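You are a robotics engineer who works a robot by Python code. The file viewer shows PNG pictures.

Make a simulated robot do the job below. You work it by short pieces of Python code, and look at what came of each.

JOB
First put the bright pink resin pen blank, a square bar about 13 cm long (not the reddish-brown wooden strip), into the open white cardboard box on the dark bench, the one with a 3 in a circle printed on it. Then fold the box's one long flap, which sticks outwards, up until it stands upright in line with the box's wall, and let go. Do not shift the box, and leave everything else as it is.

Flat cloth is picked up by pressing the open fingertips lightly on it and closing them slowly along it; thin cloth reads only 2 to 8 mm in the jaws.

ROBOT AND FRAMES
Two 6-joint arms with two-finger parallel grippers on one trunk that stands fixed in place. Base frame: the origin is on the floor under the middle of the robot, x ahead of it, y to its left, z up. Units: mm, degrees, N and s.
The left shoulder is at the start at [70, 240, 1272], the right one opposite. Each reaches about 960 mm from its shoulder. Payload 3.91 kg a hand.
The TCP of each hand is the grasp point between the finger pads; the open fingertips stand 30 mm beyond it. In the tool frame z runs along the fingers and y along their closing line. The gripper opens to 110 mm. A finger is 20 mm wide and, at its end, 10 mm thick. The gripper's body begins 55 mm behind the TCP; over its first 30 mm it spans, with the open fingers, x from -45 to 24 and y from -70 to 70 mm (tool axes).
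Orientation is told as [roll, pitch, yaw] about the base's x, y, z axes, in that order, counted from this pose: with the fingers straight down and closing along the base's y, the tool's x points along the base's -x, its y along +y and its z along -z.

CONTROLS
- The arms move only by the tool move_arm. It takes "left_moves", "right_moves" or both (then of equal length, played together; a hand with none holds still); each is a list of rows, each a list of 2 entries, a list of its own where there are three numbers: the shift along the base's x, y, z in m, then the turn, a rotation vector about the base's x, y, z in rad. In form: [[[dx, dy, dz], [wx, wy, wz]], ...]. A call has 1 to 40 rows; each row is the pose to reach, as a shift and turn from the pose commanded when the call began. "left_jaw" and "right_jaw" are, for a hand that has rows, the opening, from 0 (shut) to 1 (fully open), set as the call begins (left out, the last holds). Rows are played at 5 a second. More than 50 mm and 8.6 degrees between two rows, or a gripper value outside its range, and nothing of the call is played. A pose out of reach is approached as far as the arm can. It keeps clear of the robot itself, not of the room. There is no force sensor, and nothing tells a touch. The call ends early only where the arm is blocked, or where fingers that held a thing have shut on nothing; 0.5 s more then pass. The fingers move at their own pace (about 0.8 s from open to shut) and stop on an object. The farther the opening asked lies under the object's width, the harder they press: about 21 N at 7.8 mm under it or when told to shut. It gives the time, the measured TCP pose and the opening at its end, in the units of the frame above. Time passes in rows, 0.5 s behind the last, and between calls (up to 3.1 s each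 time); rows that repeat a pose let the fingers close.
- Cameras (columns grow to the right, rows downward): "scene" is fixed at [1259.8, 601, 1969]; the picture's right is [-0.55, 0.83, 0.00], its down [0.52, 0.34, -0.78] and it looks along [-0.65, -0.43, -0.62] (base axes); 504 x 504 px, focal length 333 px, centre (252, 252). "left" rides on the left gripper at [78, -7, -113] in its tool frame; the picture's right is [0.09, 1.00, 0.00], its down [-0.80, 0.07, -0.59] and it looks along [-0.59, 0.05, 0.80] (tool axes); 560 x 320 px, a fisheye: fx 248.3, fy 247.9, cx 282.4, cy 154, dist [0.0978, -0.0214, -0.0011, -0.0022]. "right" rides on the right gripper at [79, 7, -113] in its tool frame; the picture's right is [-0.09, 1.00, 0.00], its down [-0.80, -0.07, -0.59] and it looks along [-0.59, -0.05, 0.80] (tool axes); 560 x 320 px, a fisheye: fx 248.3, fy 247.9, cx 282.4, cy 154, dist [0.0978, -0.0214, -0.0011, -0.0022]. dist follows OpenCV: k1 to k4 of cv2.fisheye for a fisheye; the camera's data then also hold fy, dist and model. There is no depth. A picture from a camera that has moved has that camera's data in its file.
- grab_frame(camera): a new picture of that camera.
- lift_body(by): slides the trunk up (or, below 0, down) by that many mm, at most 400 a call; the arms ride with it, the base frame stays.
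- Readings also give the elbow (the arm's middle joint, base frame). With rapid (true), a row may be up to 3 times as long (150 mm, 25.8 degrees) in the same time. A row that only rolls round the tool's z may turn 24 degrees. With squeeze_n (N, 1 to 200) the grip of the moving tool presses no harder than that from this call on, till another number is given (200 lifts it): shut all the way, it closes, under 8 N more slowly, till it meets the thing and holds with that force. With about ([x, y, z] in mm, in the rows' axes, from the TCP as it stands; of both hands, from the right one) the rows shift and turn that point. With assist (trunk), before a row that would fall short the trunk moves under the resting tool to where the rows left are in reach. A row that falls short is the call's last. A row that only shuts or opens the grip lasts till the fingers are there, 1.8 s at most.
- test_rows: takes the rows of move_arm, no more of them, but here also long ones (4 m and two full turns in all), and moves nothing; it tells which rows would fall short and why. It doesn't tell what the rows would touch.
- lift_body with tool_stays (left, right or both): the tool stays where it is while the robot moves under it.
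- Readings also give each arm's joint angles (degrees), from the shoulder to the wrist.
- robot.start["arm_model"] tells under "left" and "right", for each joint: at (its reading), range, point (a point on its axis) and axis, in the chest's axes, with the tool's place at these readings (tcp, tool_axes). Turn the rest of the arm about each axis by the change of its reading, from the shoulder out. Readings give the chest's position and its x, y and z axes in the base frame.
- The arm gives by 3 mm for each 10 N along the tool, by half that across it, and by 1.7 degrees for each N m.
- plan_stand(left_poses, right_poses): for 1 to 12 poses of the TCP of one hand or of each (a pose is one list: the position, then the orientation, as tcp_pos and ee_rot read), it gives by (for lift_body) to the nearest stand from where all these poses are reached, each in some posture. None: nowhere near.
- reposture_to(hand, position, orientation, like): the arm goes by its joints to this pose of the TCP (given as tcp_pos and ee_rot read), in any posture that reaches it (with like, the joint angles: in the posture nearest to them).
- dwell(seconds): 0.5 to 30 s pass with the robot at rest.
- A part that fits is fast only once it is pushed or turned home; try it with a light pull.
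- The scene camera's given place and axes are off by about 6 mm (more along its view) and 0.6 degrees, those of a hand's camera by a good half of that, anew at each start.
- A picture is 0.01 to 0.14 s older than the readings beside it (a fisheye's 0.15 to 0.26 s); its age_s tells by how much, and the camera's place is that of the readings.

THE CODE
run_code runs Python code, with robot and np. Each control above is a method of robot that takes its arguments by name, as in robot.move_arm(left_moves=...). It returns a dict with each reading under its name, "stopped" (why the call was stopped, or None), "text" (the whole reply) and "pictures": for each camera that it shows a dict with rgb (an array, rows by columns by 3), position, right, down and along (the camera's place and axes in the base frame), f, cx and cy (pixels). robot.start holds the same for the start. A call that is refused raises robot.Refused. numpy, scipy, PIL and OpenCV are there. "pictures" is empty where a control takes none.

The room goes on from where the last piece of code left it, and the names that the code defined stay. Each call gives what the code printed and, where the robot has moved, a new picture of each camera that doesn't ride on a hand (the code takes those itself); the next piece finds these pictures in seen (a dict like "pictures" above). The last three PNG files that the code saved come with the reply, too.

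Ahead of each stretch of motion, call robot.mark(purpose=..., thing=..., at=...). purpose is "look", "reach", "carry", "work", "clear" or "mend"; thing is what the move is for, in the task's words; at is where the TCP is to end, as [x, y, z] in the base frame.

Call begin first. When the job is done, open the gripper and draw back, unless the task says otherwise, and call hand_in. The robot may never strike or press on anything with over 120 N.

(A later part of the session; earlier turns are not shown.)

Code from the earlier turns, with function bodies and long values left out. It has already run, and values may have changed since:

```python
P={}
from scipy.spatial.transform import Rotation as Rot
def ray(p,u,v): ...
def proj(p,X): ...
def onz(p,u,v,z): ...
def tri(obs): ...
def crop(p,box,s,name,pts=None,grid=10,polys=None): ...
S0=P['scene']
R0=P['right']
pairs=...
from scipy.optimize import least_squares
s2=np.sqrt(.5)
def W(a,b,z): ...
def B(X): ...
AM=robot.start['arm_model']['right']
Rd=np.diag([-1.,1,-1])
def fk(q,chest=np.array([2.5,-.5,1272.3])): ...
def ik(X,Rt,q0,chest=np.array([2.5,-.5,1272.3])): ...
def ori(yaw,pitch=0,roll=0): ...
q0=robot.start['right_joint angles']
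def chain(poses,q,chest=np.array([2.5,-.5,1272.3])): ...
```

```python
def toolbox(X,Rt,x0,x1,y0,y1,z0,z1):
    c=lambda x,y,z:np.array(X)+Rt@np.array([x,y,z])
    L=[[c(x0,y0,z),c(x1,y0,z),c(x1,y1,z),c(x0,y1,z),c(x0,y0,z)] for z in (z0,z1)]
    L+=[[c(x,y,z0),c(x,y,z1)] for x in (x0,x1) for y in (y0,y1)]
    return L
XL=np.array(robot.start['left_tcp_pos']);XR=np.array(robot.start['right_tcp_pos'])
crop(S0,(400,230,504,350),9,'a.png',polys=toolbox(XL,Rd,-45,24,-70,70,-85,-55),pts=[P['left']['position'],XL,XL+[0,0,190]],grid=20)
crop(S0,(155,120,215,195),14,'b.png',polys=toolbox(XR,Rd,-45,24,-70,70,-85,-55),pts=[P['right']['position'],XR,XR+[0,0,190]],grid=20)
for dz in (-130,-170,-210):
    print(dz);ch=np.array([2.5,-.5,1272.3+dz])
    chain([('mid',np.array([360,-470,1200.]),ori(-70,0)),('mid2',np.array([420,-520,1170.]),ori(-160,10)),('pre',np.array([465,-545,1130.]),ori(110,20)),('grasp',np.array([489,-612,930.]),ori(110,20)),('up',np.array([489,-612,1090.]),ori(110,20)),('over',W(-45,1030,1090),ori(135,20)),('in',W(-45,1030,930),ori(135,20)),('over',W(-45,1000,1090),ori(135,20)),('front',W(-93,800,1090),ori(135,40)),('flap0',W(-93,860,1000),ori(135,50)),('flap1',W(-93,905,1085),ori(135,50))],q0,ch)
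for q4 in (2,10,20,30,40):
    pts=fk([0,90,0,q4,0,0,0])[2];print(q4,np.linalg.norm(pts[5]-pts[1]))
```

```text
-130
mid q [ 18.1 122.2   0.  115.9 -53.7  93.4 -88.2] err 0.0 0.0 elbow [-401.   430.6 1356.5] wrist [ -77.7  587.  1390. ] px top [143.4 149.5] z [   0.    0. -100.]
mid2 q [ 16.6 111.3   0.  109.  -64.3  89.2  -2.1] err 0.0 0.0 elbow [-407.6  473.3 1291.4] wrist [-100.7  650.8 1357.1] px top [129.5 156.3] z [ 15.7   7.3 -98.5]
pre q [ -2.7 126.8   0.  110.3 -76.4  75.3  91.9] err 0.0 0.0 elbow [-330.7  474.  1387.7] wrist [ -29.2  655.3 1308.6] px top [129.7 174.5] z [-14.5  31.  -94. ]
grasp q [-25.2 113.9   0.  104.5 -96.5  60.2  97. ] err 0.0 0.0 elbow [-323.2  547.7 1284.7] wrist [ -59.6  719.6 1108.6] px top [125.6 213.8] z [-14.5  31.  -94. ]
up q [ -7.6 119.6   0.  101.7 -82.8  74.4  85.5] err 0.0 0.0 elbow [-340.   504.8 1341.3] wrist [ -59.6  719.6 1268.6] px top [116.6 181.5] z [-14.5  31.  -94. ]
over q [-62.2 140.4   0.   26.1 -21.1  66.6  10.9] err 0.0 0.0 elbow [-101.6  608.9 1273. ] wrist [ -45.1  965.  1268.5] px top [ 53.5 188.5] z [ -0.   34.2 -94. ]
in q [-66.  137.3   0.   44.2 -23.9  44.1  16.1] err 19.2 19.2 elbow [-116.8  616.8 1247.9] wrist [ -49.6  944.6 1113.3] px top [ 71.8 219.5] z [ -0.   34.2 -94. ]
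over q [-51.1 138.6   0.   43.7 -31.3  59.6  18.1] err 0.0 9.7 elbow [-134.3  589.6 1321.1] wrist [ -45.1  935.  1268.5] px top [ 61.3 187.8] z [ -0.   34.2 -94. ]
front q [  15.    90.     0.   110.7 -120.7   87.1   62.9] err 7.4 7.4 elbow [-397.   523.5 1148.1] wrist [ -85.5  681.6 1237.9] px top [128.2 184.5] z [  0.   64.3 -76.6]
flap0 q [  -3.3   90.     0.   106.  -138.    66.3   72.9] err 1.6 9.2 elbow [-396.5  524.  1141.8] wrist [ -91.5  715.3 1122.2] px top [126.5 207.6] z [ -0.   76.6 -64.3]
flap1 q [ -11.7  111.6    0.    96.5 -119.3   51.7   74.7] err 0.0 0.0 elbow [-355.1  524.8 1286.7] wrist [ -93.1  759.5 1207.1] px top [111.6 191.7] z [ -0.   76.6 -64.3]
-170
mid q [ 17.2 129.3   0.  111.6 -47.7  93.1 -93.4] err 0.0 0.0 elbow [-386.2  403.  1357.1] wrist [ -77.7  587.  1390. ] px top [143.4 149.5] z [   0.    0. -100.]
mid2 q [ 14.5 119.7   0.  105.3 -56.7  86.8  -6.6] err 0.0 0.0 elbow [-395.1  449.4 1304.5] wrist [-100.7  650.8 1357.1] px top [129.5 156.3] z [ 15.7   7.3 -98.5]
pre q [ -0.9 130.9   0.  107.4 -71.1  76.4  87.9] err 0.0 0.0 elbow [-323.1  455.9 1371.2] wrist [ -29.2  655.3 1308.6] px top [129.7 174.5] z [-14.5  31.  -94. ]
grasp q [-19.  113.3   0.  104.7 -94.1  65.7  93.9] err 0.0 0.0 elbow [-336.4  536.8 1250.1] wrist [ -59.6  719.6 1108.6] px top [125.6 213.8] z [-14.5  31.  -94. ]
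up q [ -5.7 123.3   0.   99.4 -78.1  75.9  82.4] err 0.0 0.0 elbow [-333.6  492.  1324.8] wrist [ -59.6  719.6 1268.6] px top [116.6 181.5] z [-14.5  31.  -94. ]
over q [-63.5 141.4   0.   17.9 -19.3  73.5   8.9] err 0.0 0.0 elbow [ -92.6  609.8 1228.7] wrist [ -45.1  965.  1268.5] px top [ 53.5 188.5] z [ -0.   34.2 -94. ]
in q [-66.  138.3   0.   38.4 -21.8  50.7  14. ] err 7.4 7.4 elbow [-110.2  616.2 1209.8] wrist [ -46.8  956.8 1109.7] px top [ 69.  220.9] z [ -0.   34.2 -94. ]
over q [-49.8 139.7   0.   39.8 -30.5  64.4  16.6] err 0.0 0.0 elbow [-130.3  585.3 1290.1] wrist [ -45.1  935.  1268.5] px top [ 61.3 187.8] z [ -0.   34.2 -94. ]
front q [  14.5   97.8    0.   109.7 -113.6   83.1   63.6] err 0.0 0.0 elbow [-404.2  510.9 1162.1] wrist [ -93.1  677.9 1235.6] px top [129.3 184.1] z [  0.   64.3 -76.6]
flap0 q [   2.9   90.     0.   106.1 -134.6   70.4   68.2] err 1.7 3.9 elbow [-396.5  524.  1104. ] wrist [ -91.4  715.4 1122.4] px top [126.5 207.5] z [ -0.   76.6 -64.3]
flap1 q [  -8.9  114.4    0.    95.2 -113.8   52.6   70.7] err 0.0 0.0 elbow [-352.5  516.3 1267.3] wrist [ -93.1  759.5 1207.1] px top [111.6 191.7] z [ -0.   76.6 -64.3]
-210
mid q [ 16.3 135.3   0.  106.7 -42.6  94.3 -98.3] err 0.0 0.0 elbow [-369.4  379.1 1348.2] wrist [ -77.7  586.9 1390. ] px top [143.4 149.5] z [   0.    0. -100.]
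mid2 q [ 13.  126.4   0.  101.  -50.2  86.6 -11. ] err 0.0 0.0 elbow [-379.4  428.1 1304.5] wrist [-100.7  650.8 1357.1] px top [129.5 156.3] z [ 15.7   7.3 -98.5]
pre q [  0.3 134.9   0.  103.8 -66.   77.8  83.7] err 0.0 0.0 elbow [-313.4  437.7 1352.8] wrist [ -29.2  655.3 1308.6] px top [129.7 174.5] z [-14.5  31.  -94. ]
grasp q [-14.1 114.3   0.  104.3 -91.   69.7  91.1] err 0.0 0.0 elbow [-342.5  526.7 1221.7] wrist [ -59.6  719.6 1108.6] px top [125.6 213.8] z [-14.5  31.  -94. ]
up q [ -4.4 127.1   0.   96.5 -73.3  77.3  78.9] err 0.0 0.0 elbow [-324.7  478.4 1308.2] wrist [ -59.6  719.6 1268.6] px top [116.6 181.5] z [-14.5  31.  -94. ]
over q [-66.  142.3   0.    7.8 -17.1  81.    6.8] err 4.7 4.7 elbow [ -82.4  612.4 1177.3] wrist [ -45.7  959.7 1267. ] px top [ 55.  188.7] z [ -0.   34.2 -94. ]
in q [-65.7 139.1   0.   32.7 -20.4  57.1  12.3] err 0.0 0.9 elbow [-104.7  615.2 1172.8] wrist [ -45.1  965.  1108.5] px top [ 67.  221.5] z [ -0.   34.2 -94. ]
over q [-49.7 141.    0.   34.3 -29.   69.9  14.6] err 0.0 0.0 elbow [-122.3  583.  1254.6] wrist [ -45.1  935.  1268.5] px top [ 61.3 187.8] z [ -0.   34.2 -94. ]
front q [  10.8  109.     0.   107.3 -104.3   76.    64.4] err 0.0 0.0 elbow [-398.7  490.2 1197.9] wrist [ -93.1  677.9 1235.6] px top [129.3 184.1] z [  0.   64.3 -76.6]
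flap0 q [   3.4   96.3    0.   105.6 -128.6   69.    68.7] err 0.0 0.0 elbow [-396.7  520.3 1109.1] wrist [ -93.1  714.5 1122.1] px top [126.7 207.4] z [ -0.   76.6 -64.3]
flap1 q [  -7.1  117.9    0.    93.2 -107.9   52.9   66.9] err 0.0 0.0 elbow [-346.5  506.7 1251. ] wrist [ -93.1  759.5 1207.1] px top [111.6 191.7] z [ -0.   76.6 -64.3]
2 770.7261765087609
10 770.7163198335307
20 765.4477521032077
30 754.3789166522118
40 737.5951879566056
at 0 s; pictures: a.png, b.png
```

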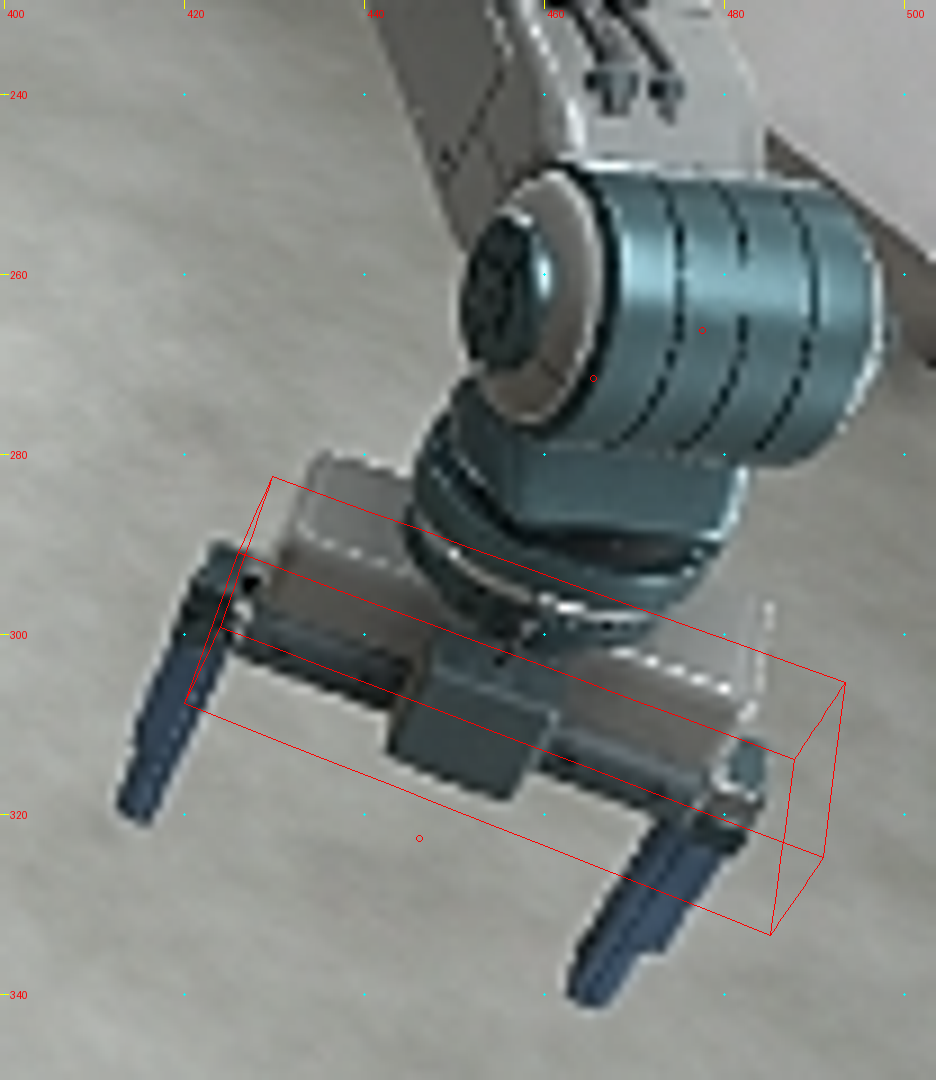

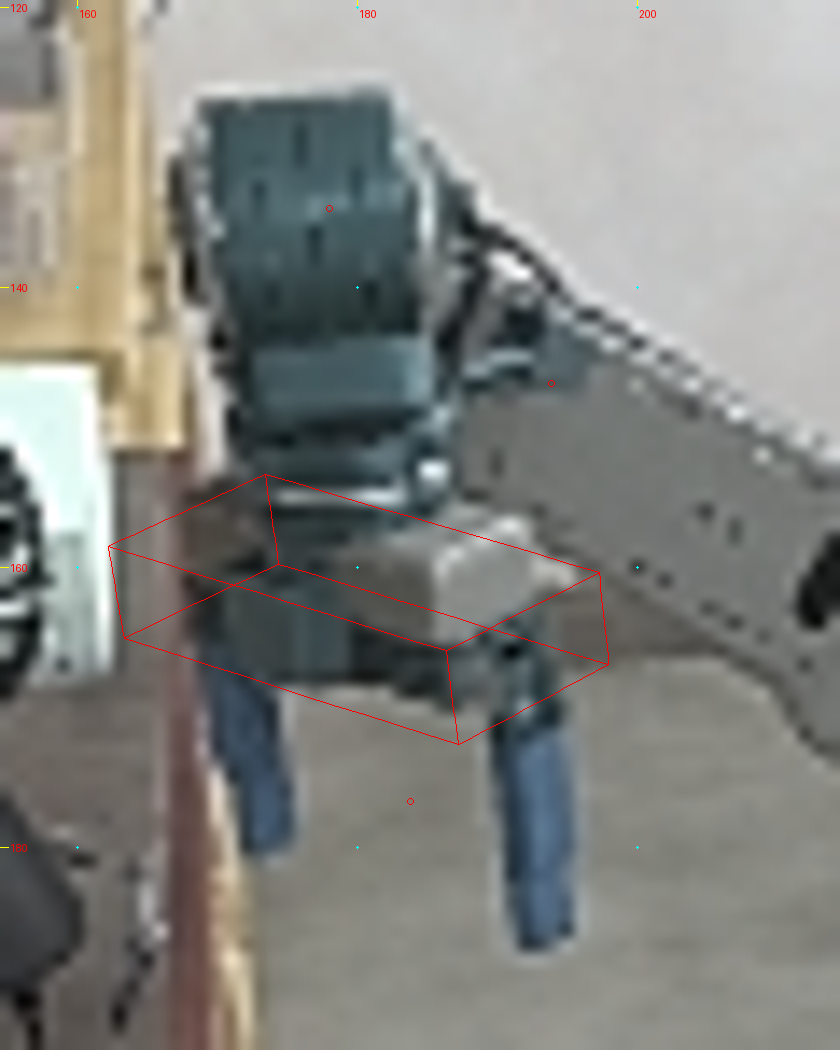

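```python
from scipy.spatial.transform import Slerp
cmd={'X':np.array(robot.start['right_tcp_pos'],float),'R':ori(0)}
def meas(r): 
    e=r['right_ee_rot'];return np.array(r['right_tcp_pos']),ori(e[2],e[1],e[0])
def rows_of(poses):
    return [[((X-cmd['X'])/1000).tolist(),Rot.from_matrix(Rt@cmd['R'].T).as_rotvec().tolist()] for X,Rt in poses]
def report(r):
    global last
    last=r;X,Rt=meas(r)
    print('t',r['time_s'],'stopped',r['stopped'],'tcp',X,'B',B(X),'rot',r['right_ee_rot'],'open',r['right_opening'],'q',r['right_joint angles'])
    print('  err',X-cmd['X'],np.degrees(Rot.from_matrix(Rt@cmd['R'].T).as_rotvec()),'chest',r['chest position'],'elbow',B(r['right_elbow']))
def play(poses,**kw):
    r=robot.move_arm(right_moves=rows_of(poses),**kw)
    cmd['X'],cmd['R']=np.array(poses[-1][0],float),poses[-1][1]
    report(r)
    if r['stopped'] or np.linalg.norm(meas(r)[0]-cmd['X'])>4: print(r['text'])
    return r
def ease(n,ramp=.25):
    t=np.linspace(0,1,2001);v=np.minimum(1,np.minimum(t,1-t)/ramp);s=np.cumsum(v);s/=s[-1]
    return np.interp(np.arange(1,n+1)/n,t,s)
def line(X1,R1,n,X0=None,Ra=None,ramp=.25):
    X0=cmd['X'] if X0 is None else X0;Ra=cmd['R'] if Ra is None else Ra
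    rv=Rot.from_matrix(R1@Ra.T).as_rotvec()
    return [(X0+(np.array(X1)-X0)*s,Rot.from_rotvec(rv*s).as_matrix()@Ra) for s in ease(n,ramp)]
def snap(name=None,s=2):
    p=robot.grab_frame(camera='right')['pictures']['right']
    if name: crop(p,(0,0,560,320),s,name,grid=40)
    return p
X1=np.array([425,-520,1310.]);R1=ori(-70,-22)
poses=line(X1,R1,12)
print(robot.test_rows(right_moves=rows_of(poses))['text'])
robot.mark(purpose='reach',thing='bright pink resin pen blank',at=[489,-612,930])
play(poses)
Ra=snap('a.png',3)
```

```text
every row is in reach
t 4.0 stopped None tcp [ 423.  -521.7 1309. ] B [ -69.8  668.  1309. ] rot [-0.1, -21.9, -69.9] open 109.9 q [8.2, 127.6, 0.0, 115.8, -74.5, 83.0, -86.8]
  err [-2.  -1.7 -1. ] [0.1 0.1 0.1] chest [2.8, -0.4, 1272.4] elbow [-359.6  439.9 1523.1]
at 4 s; pictures: scene, a.png
```

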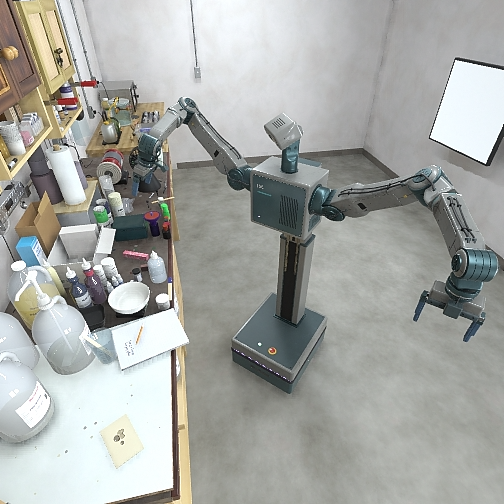

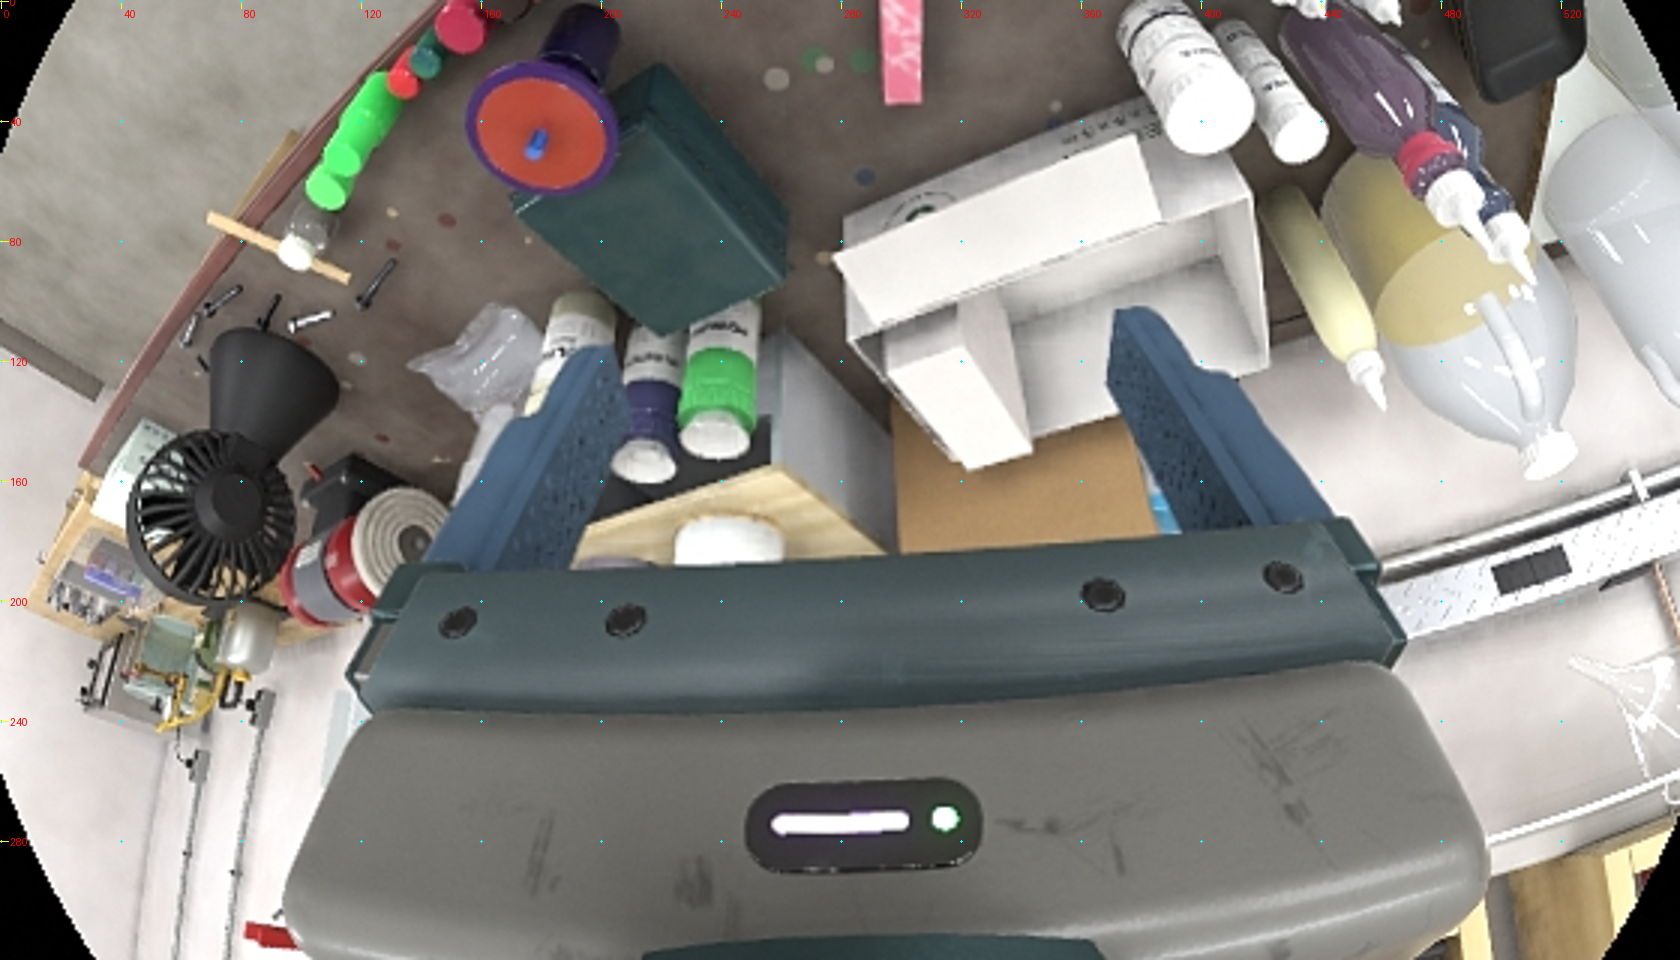

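```python
crop(Ra,(250,0,350,165),9,'a.png')
crop(Ra,(335,0,450,140),9,'b.png')
crop(R0,(105,125,205,225),10,'c.png')
```

```text
at 4 s; pictures: a.png, b.png, c.png
```

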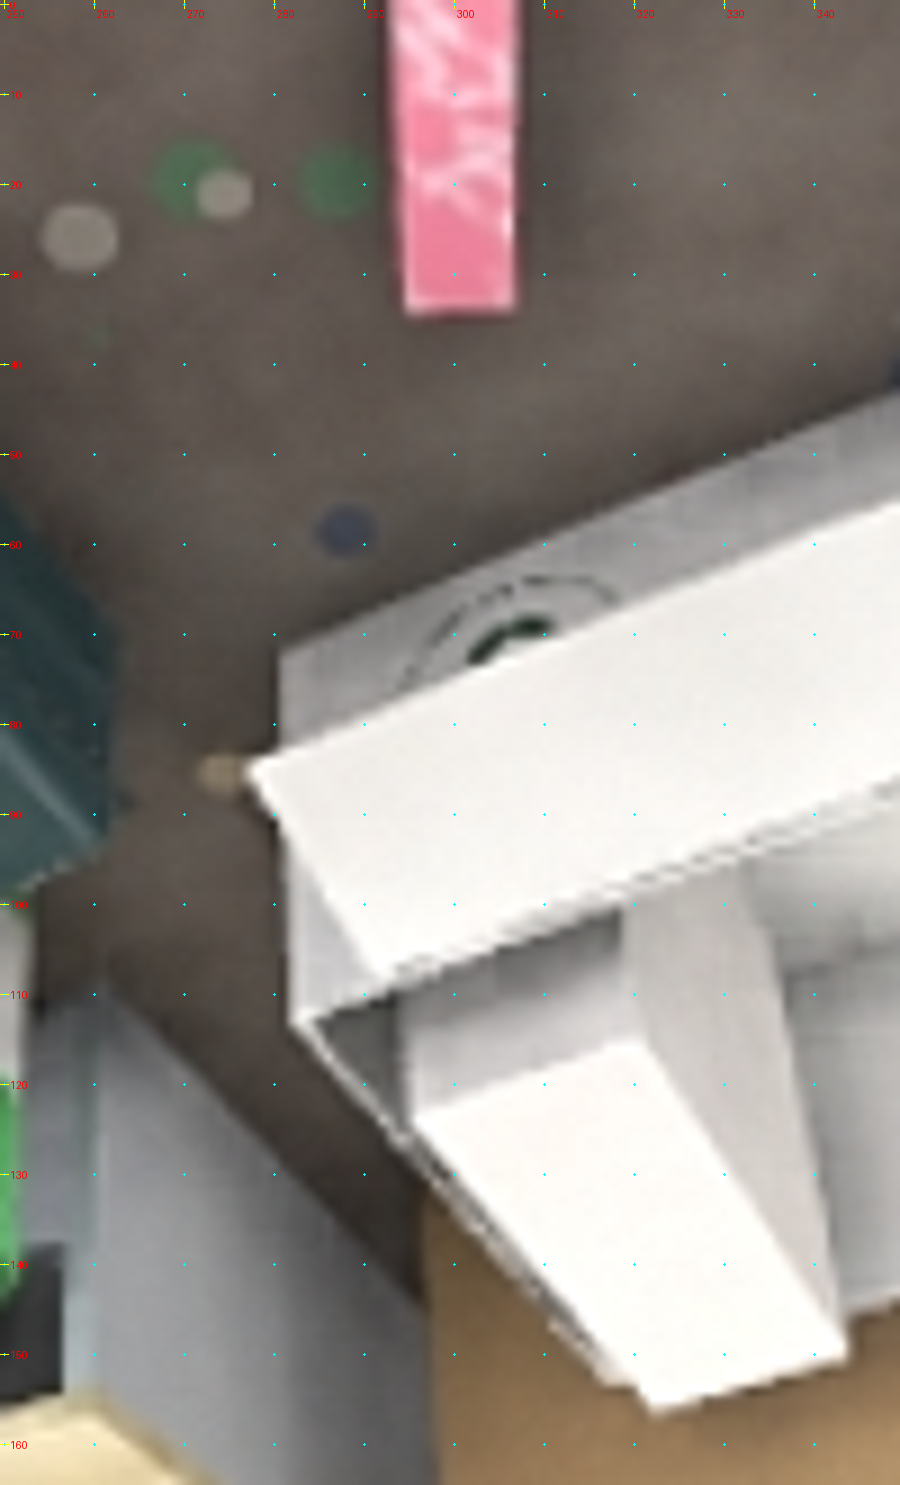

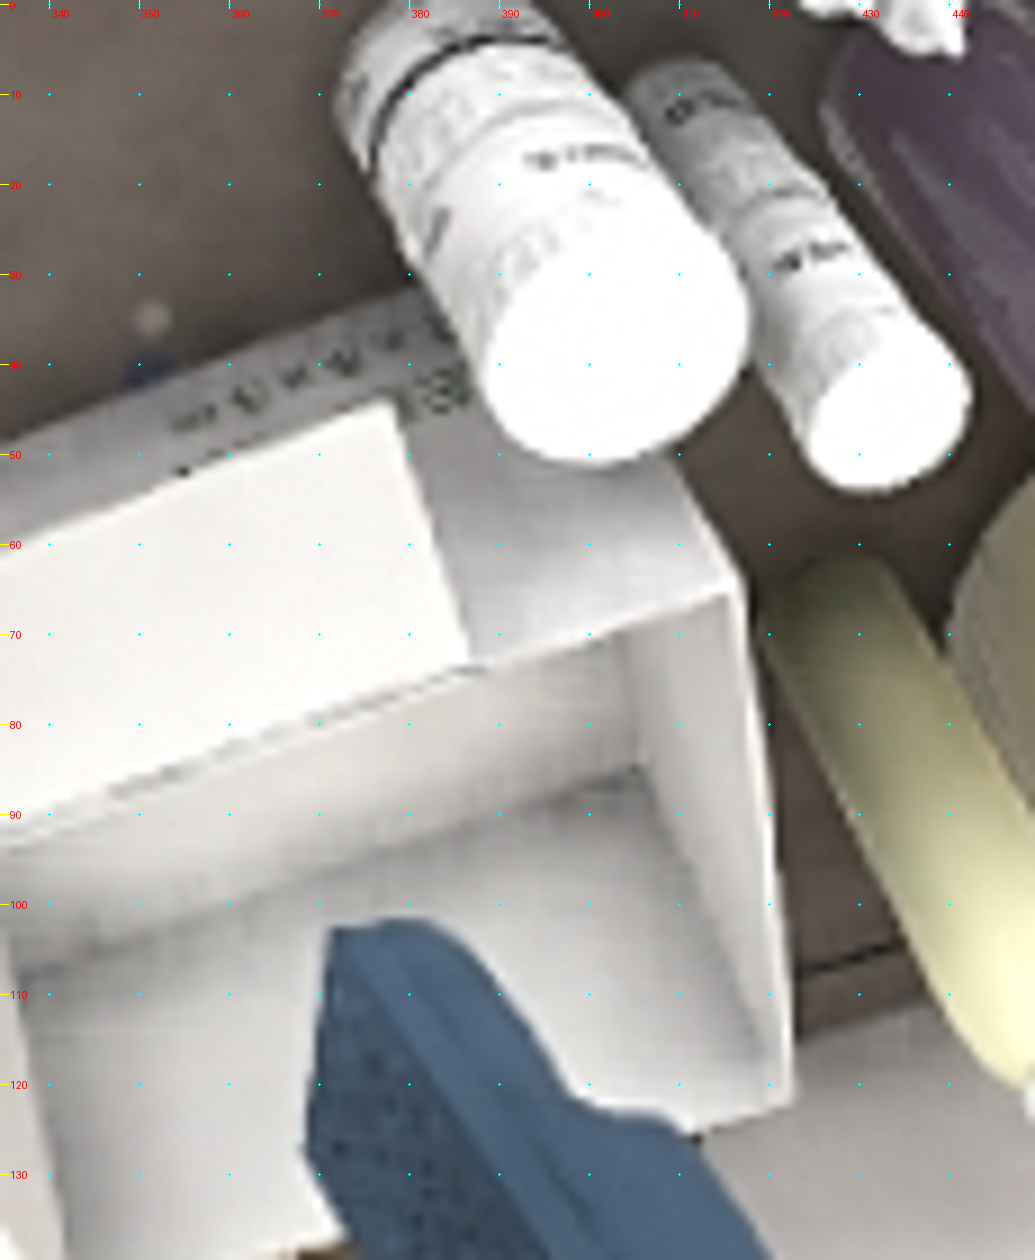

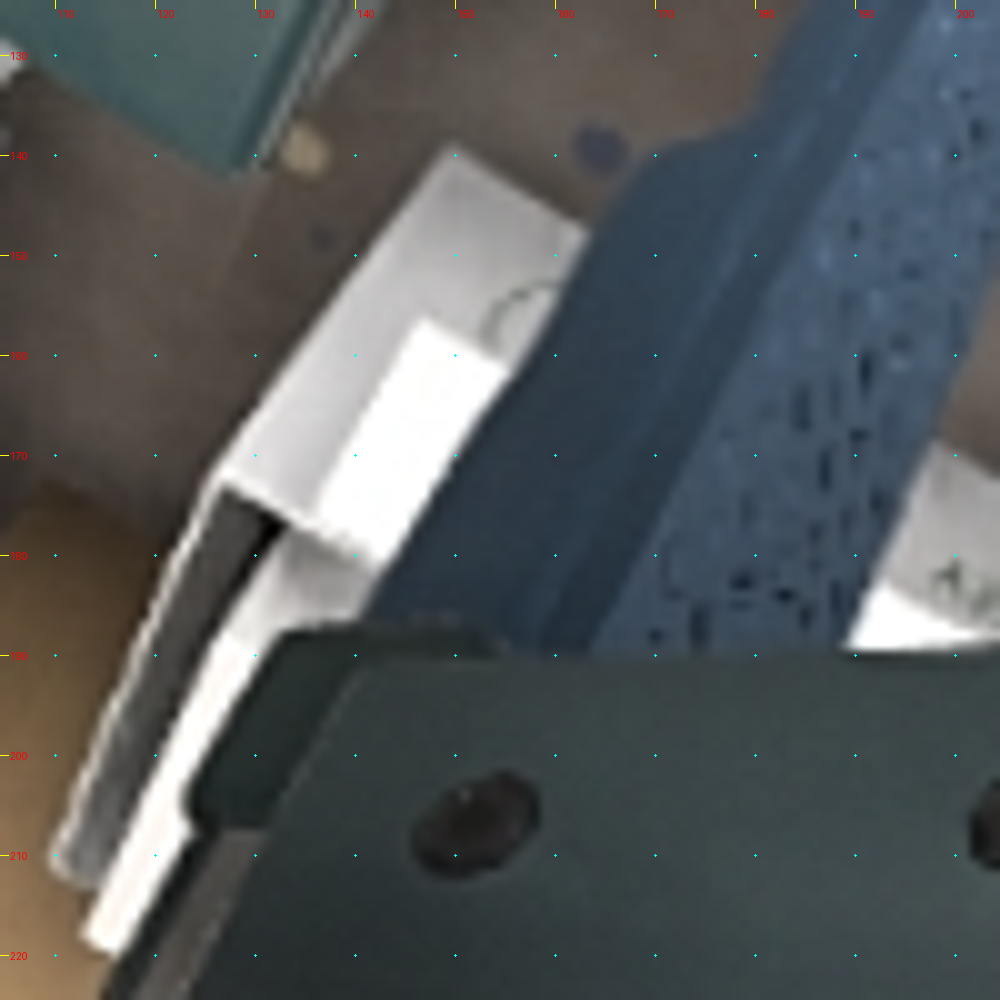

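```python
pics={'S0':S0,'R0':R0,'Ra':Ra}
obs={
'green':{'S0':(153,247.3),'R0':(211,88)},
'grey':{'S0':(135.3,245.3),'R0':(178,107.7),'Ra':(258.4,25.8)},
'blue':{'S0':(113,249.5),'R0':(164.5,139.3),'Ra':(287.8,58.5)},
'tan':{'R0':(135,139.4),'Ra':(274.7,85.4)},
'red':{'S0':(130.9,272),'R0':(248.5,155)},
'small':{'R0':(211.5,170.7),'Ra':(351.4,34.9)},
'boxfoot':{'R0':(149.5,138.6),'Ra':(280.4,72.2)},
'sander':{'S0':(150.8,212.5),'R0':(134.5,74.3),'Ra':(178,49.5)},
'fo_far':{'S0':(115.5,228.6),'R0':(146.7,156.2),'Ra':(276.7,84.7)},
'fh_far':{'S0':(102,227.5),'R0':(136,175.5),'Ra':(292.2,107.7)},
'fo_near':{'S0':(110.3,253.3),'Ra':(378.2,44)},
'fh_near':{'S0':(95,252.5),'Ra':(386.8,73)},
'rim_ff':{'S0':(101.5,224.6),'R0':(126.3,171.6),'Ra':(281.8,112.8)},
'rim_fn':{'S0':(92.8,261),'Ra':(416.8,64.5)},
'rim_bf':{'R0':(109.3,210.8),'Ra':(317,153.5)},
'in_ff':{'S0':(96,223.5),'R0':(127,188),'Ra':(295.3,123.3)},
'in_fn':{'S0':(94.2,230),'Ra':(320.3,115)},
'in_bn':{'S0':(58.7,233.5),'Ra':(343.8,150.5)},
'in_bf':{'S0':(61,226.7),'R0':(112.5,218),'Ra':(322.2,157)},
'blank_f1':{'S0':(124.7,249.7),'Ra':(294.6,34.2)},
'blank_f2':{'S0':(122.5,252.9),'Ra':(306.8,34.2)},
'can':{'S0':(106.8,260.3),'Ra':(403,37)},
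}
bench=['green','grey','blue','tan','red','small','boxfoot']
def corr(p,d):
    q=dict(p);M=np.array([p['right'],p['down'],p['along']]).T
    q['position']=p['position']+M@d[:3];M2=M@Rot.from_rotvec(np.radians(d[3:])).as_matrix()
    q['right'],q['down'],q['along']=M2.T;return q
def ba():
    global dS,dR,PT,ZB
    names=list(obs);x0=np.r_[np.zeros(12),895,np.concatenate([tri([(pics[k],*uv) for k,uv in obs[n].items()])[0] for n in names])]
    def f(x):
        C={k:corr(p,x[:6] if k[0]=='S' else x[6:12]) for k,p in pics.items()}
        r=list(x[:6]/[4,4,7,.4,.4,.4])+list(x[6:12]/[2.5,2.5,3.5,.25,.25,.25])
        for i,n in enumerate(names):
            X=x[13+3*i:16+3*i]
            for k,uv in obs[n].items(): r+=list((proj(C[k],X)-uv)/.5)
            if n in bench:r.append((X[2]-x[12])/.5)
        return np.array(r)
    s=least_squares(f,x0,loss='soft_l1');x=s.x;dS,dR,ZB=x[:6],x[6:12],x[12]
    sd=np.sqrt(np.diag(np.linalg.inv(s.jac.T@s.jac)))
    print('dS',dS.round(2).tolist(),'dR',dR.round(2).tolist(),'bench',ZB,sd[12]);PT={}
    for i,n in enumerate(names):
        X=PT[n]=x[13+3*i:16+3*i]
        print(n,'B',B(X),'sd',sd[13+3*i:16+3*i],'res',[round(float(np.linalg.norm(proj(corr(pics[k],dS if k[0]=='S' else dR),X)-uv)),1) for k,uv in obs[n].items()])
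ba()
c=corr(Ra,dR);print('rim bn',B(onz(c,422.7,122,PT['rim_fn'][2])),'floor bn',B(onz(c,405.5,85,ZB+3)))
```

```text
dS [0.51, -0.56, -1.64, 0.02, 0.19, 0.13] dR [-2.79, 0.43, 0.26, -0.18, -0.17, -0.35] bench 897.6804359962578 5.6561989918381315
green B [-150.3  692.7  897.7] sd [1.6 2.1 5.7] res [0.4, 0.1]
grey B [-188.9  786.2  897.7] sd [1.5 2.4 5.7] res [0.2, 0.2, 0.2]
blue B [-177.4  895.5  897.6] sd [2.  3.1 5.7] res [0.6, 0.0, 0.3]
tan B [-248.5  953.8  897.7] sd [2.2 3.6 5.7] res [0.1, 0.1]
red B [ 26.1 791.3 897.7] sd [2.7 2.7 5.6] res [0.4, 0.2]
small B [-21.8 904.5 897.7] sd [2.8 3.  5.7] res [0.2, 0.1]
boxfoot B [-213.5  922.4  897.7] sd [2.1 3.3 5.7] res [0.0, 0.0]
sander B [-275.4  683.9 1037.2] sd [1.1 2.2 5. ] res [0.2, 0.1, 0.1]
fo_far B [-187.6  858.3 1017.9] sd [2.  3.1 5.1] res [0.1, 0.0, 0.0]
fh_far B [-187.5  920.2 1031.1] sd [2.4 3.7 5.1] res [0.3, 0.4, 0.5]
fo_near B [  17.2  859.3 1018.1] sd [2.7 2.7 4.8] res [0.1, 0.1]
fh_near B [  16.1  921.6 1031.3] sd [2.8 3.  4.6] res [0.1, 0.0]
rim_ff B [-212.4  922.4 1033.2] sd [2.3 3.9 5.1] res [0.5, 0.2, 0.2]
rim_fn B [  75.5  924.2 1032.5] sd [3.4 3.2 4.8] res [0.7, 0.2]
rim_bf B [-213.6 1118.6 1033.2] sd [5.2 8.1 6.8] res [0.1, 0.1]
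in_ff B [-191.5  941.6 1057.7] sd [2.3 3.8 4.8] res [0.2, 0.2, 0.1]
in_fn B [-134.4  941.9 1058.3] sd [2.6 4.3 5.2] res [0.4, 0.2]
in_bn B [-134.7 1100.5 1058.9] sd [2.9 4.8 4.9] res [0.1, 0.1]
in_bf B [-194.9 1103.6 1057.2] sd [2.8 4.8 4.9] res [0.1, 0.2, 0.1]
blank_f1 B [-126.5  828.9  923.6] sd [2.  3.2 6.2] res [0.1, 0.0]
blank_f2 B [-104.3  840.8  923.4] sd [2.2 3.3 6.2] res [0.6, 0.2]
can B [  63.7  867.4 1013.9] sd [3.  2.8 4.8] res [0.5, 0.2]
rim bn [  73.8 1122.1 1032.5] floor bn [  70.7 1121.4  900.7]
at 4 s; pictures: none, as the robot has not moved
```

```python
Rg=ori(109,22);Xg=W(-83,769,936)
Xpre=Xg-110*Rg[:,2]
X2=Xpre+[0,0,200]
def spin(n):
    out=[]
    for s in ease(n,.2):
        out.append((cmd['X']+(X2-cmd['X'])*s,cmd['R']@Rot.from_rotvec([0,0,np.pi*s]).as_matrix()))
    return out
poses=spin(16)
print(Rot.from_matrix(poses[3][1]@Rd).as_euler('xyz',degrees=True),Rot.from_matrix(poses[-1][1]@Rd).as_euler('xyz',degrees=True))
t=robot.test_rows(right_moves=rows_of(poses))['text'];print(t)
assert 'every row' in t
try: play(poses,right_jaw=.55)
except robot.Refused as e:
    print('refused',e);play(spin(28),right_jaw=.55)
Rb=snap('a.png',3)
```

```text
[  12.7  -18.1 -105.8] [ -0.  22. 110.]
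every row is in reach
refused row 3 steps farther than a row can; nothing moved
t 9.9 stopped None tcp [ 469.1 -563.7 1238. ] B [ -66.9  730.3 1238. ] rot [0.1, 21.9, 110.3] open 60.5 q [-2.6, 121.9, 0.0, 110.3, -83.0, 76.9, 92.5]
  err [-2.6 -0.2  0. ] [0.1 0.1 0.3] chest [3.4, 0.8, 1271.2] elbow [-349.1  487.4 1489.4]
at 10 s; pictures: scene, a.png
```

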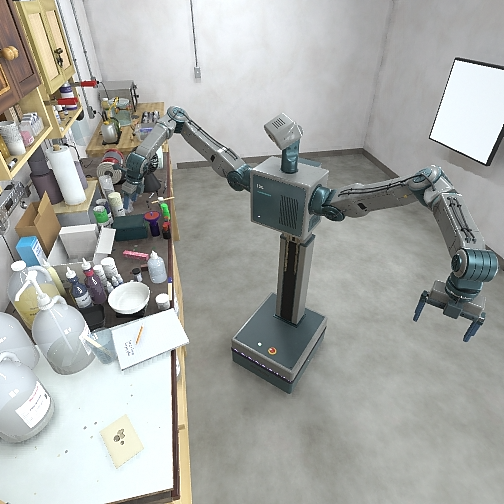

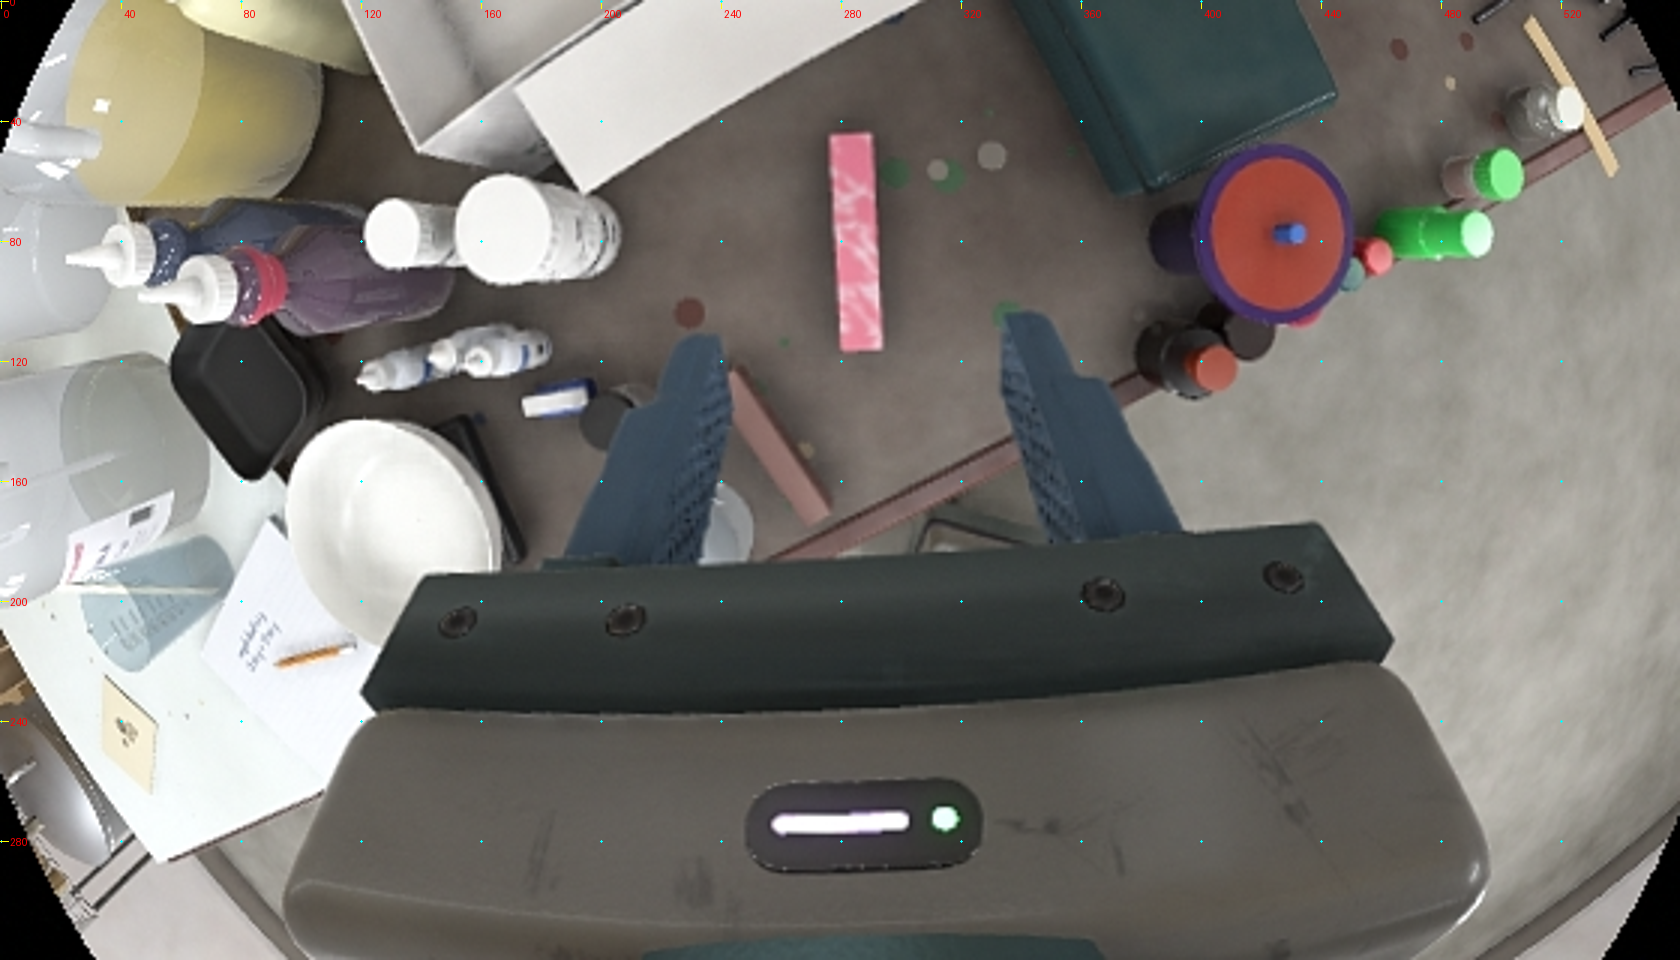

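```python
for dz in (-185,-200,-215):
    ch=np.array([2.5,-.5,1272.3+dz]);print(dz)
    chain([('up',W(-80,780,1085),ori(115,22)),('over',W(-35,1000,1085),ori(135,22)),('over',W(-35,1025,1050),ori(135,22)),('in',W(-35,1028,937),ori(135,22))],last['right_joint angles'],ch)
r=robot.lift_body(by=-205)
cmd['X']=cmd['X']+[0,0,-205];report(r)
Rc=snap('a.png',3)
crop(Rb,(125,10,345,130),7,'b.png')
```

```text
-185
up q [ -5.1 124.3   0.  100.1 -78.8  74.   78.6] err 0.0 0.0 elbow [-331.7  487.7 1316.7] wrist [ -55.8  713.1 1261.2] px top [118.6 183.3] z [-12.8  35.2 -92.7]
over q [-48.5 140.5   0.   41.4 -31.9  62.6  18.4] err 0.0 0.0 elbow [-128.1  581.1 1283.1] wrist [ -35.1  928.8 1261.2] px top [ 63.  190.5] z [ -0.   37.5 -92.7]
over q [-57.8 140.9   0.   31.8 -25.   63.2  13.9] err 0.0 0.0 elbow [-106.   600.5 1241.2] wrist [ -35.1  953.8 1226.2] px top [ 59.5 198.6] z [ -0.   37.5 -92.7]
in q [-65.1 139.4   0.   37.5 -22.6  51.3  15.1] err 0.0 0.0 elbow [-103.8  614.  1201.7] wrist [ -35.1  956.8 1113.2] px top [ 68.1 221.6] z [ -0.   37.5 -92.7]
-200
up q [ -4.6 125.8   0.   99.  -76.9  74.5  77.2] err 0.0 0.0 elbow [-328.6  482.4 1310.5] wrist [ -55.8  713.1 1261.2] px top [118.6 183.3] z [-12.8  35.2 -92.7]
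over q [-48.3 141.    0.   39.6 -31.4  64.6  17.6] err 0.0 0.0 elbow [-125.7  579.9 1270.4] wrist [ -35.1  928.8 1261.2] px top [ 63.  190.5] z [ -0.   37.5 -92.7]
over q [-57.6 141.2   0.   29.8 -24.6  65.3  13.3] err 0.0 0.0 elbow [-103.8  599.8 1227.8] wrist [ -35.1  953.8 1226.2] px top [ 59.5 198.6] z [ -0.   37.5 -92.7]
in q [-63.8 139.5   0.   37.1 -23.2  52.8  15.1] err 0.0 0.0 elbow [-105.   612.2 1193.1] wrist [ -35.1  956.8 1113.2] px top [ 68.1 221.6] z [ -0.   37.5 -92.7]
-215
up q [ -4.1 127.3   0.   97.9 -75.   75.   75.8] err 0.0 0.0 elbow [-325.1  477.1 1304.2] wrist [ -55.8  713.1 1261.2] px top [118.6 183.3] z [-12.8  35.2 -92.7]
over q [-48.3 141.5   0.   37.5 -30.8  66.6  16.8] err 0.0 0.0 elbow [-122.6  579.  1257.1] wrist [ -35.1  928.8 1261.2] px top [ 63.  190.5] z [ -0.   37.5 -92.7]
over q [-57.7 141.7   0.   27.4 -24.1  67.5  12.5] err 0.0 0.0 elbow [-100.9  599.5 1213.2] wrist [ -35.1  953.8 1226.2] px top [ 59.5 198.6] z [ -0.   37.5 -92.7]
in q [-62.7 139.6   0.   36.6 -23.7  54.3  15. ] err 0.0 0.0 elbow [-105.8  610.4 1184. ] wrist [ -35.1  956.8 1113.2] px top [ 68.1 221.6] z [ -0.   37.5 -92.7]
t 13.2 stopped None tcp [ 468.6 -564.2 1033.8] B [ -67.6  730.3 1033.8] rot [0.0, 21.8, 110.3] open 60.5 q [-2.7, 122.0, 0.0, 110.3, -82.9, 76.7, 92.5]
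  err [-3.1 -0.7  0.8] [0.2 0.1 0.3] chest [1.9, -0.0, 1067.7] elbow [-348.1  486.4 1283.3]
at 13 s; pictures: scene, a.png, b.png
```

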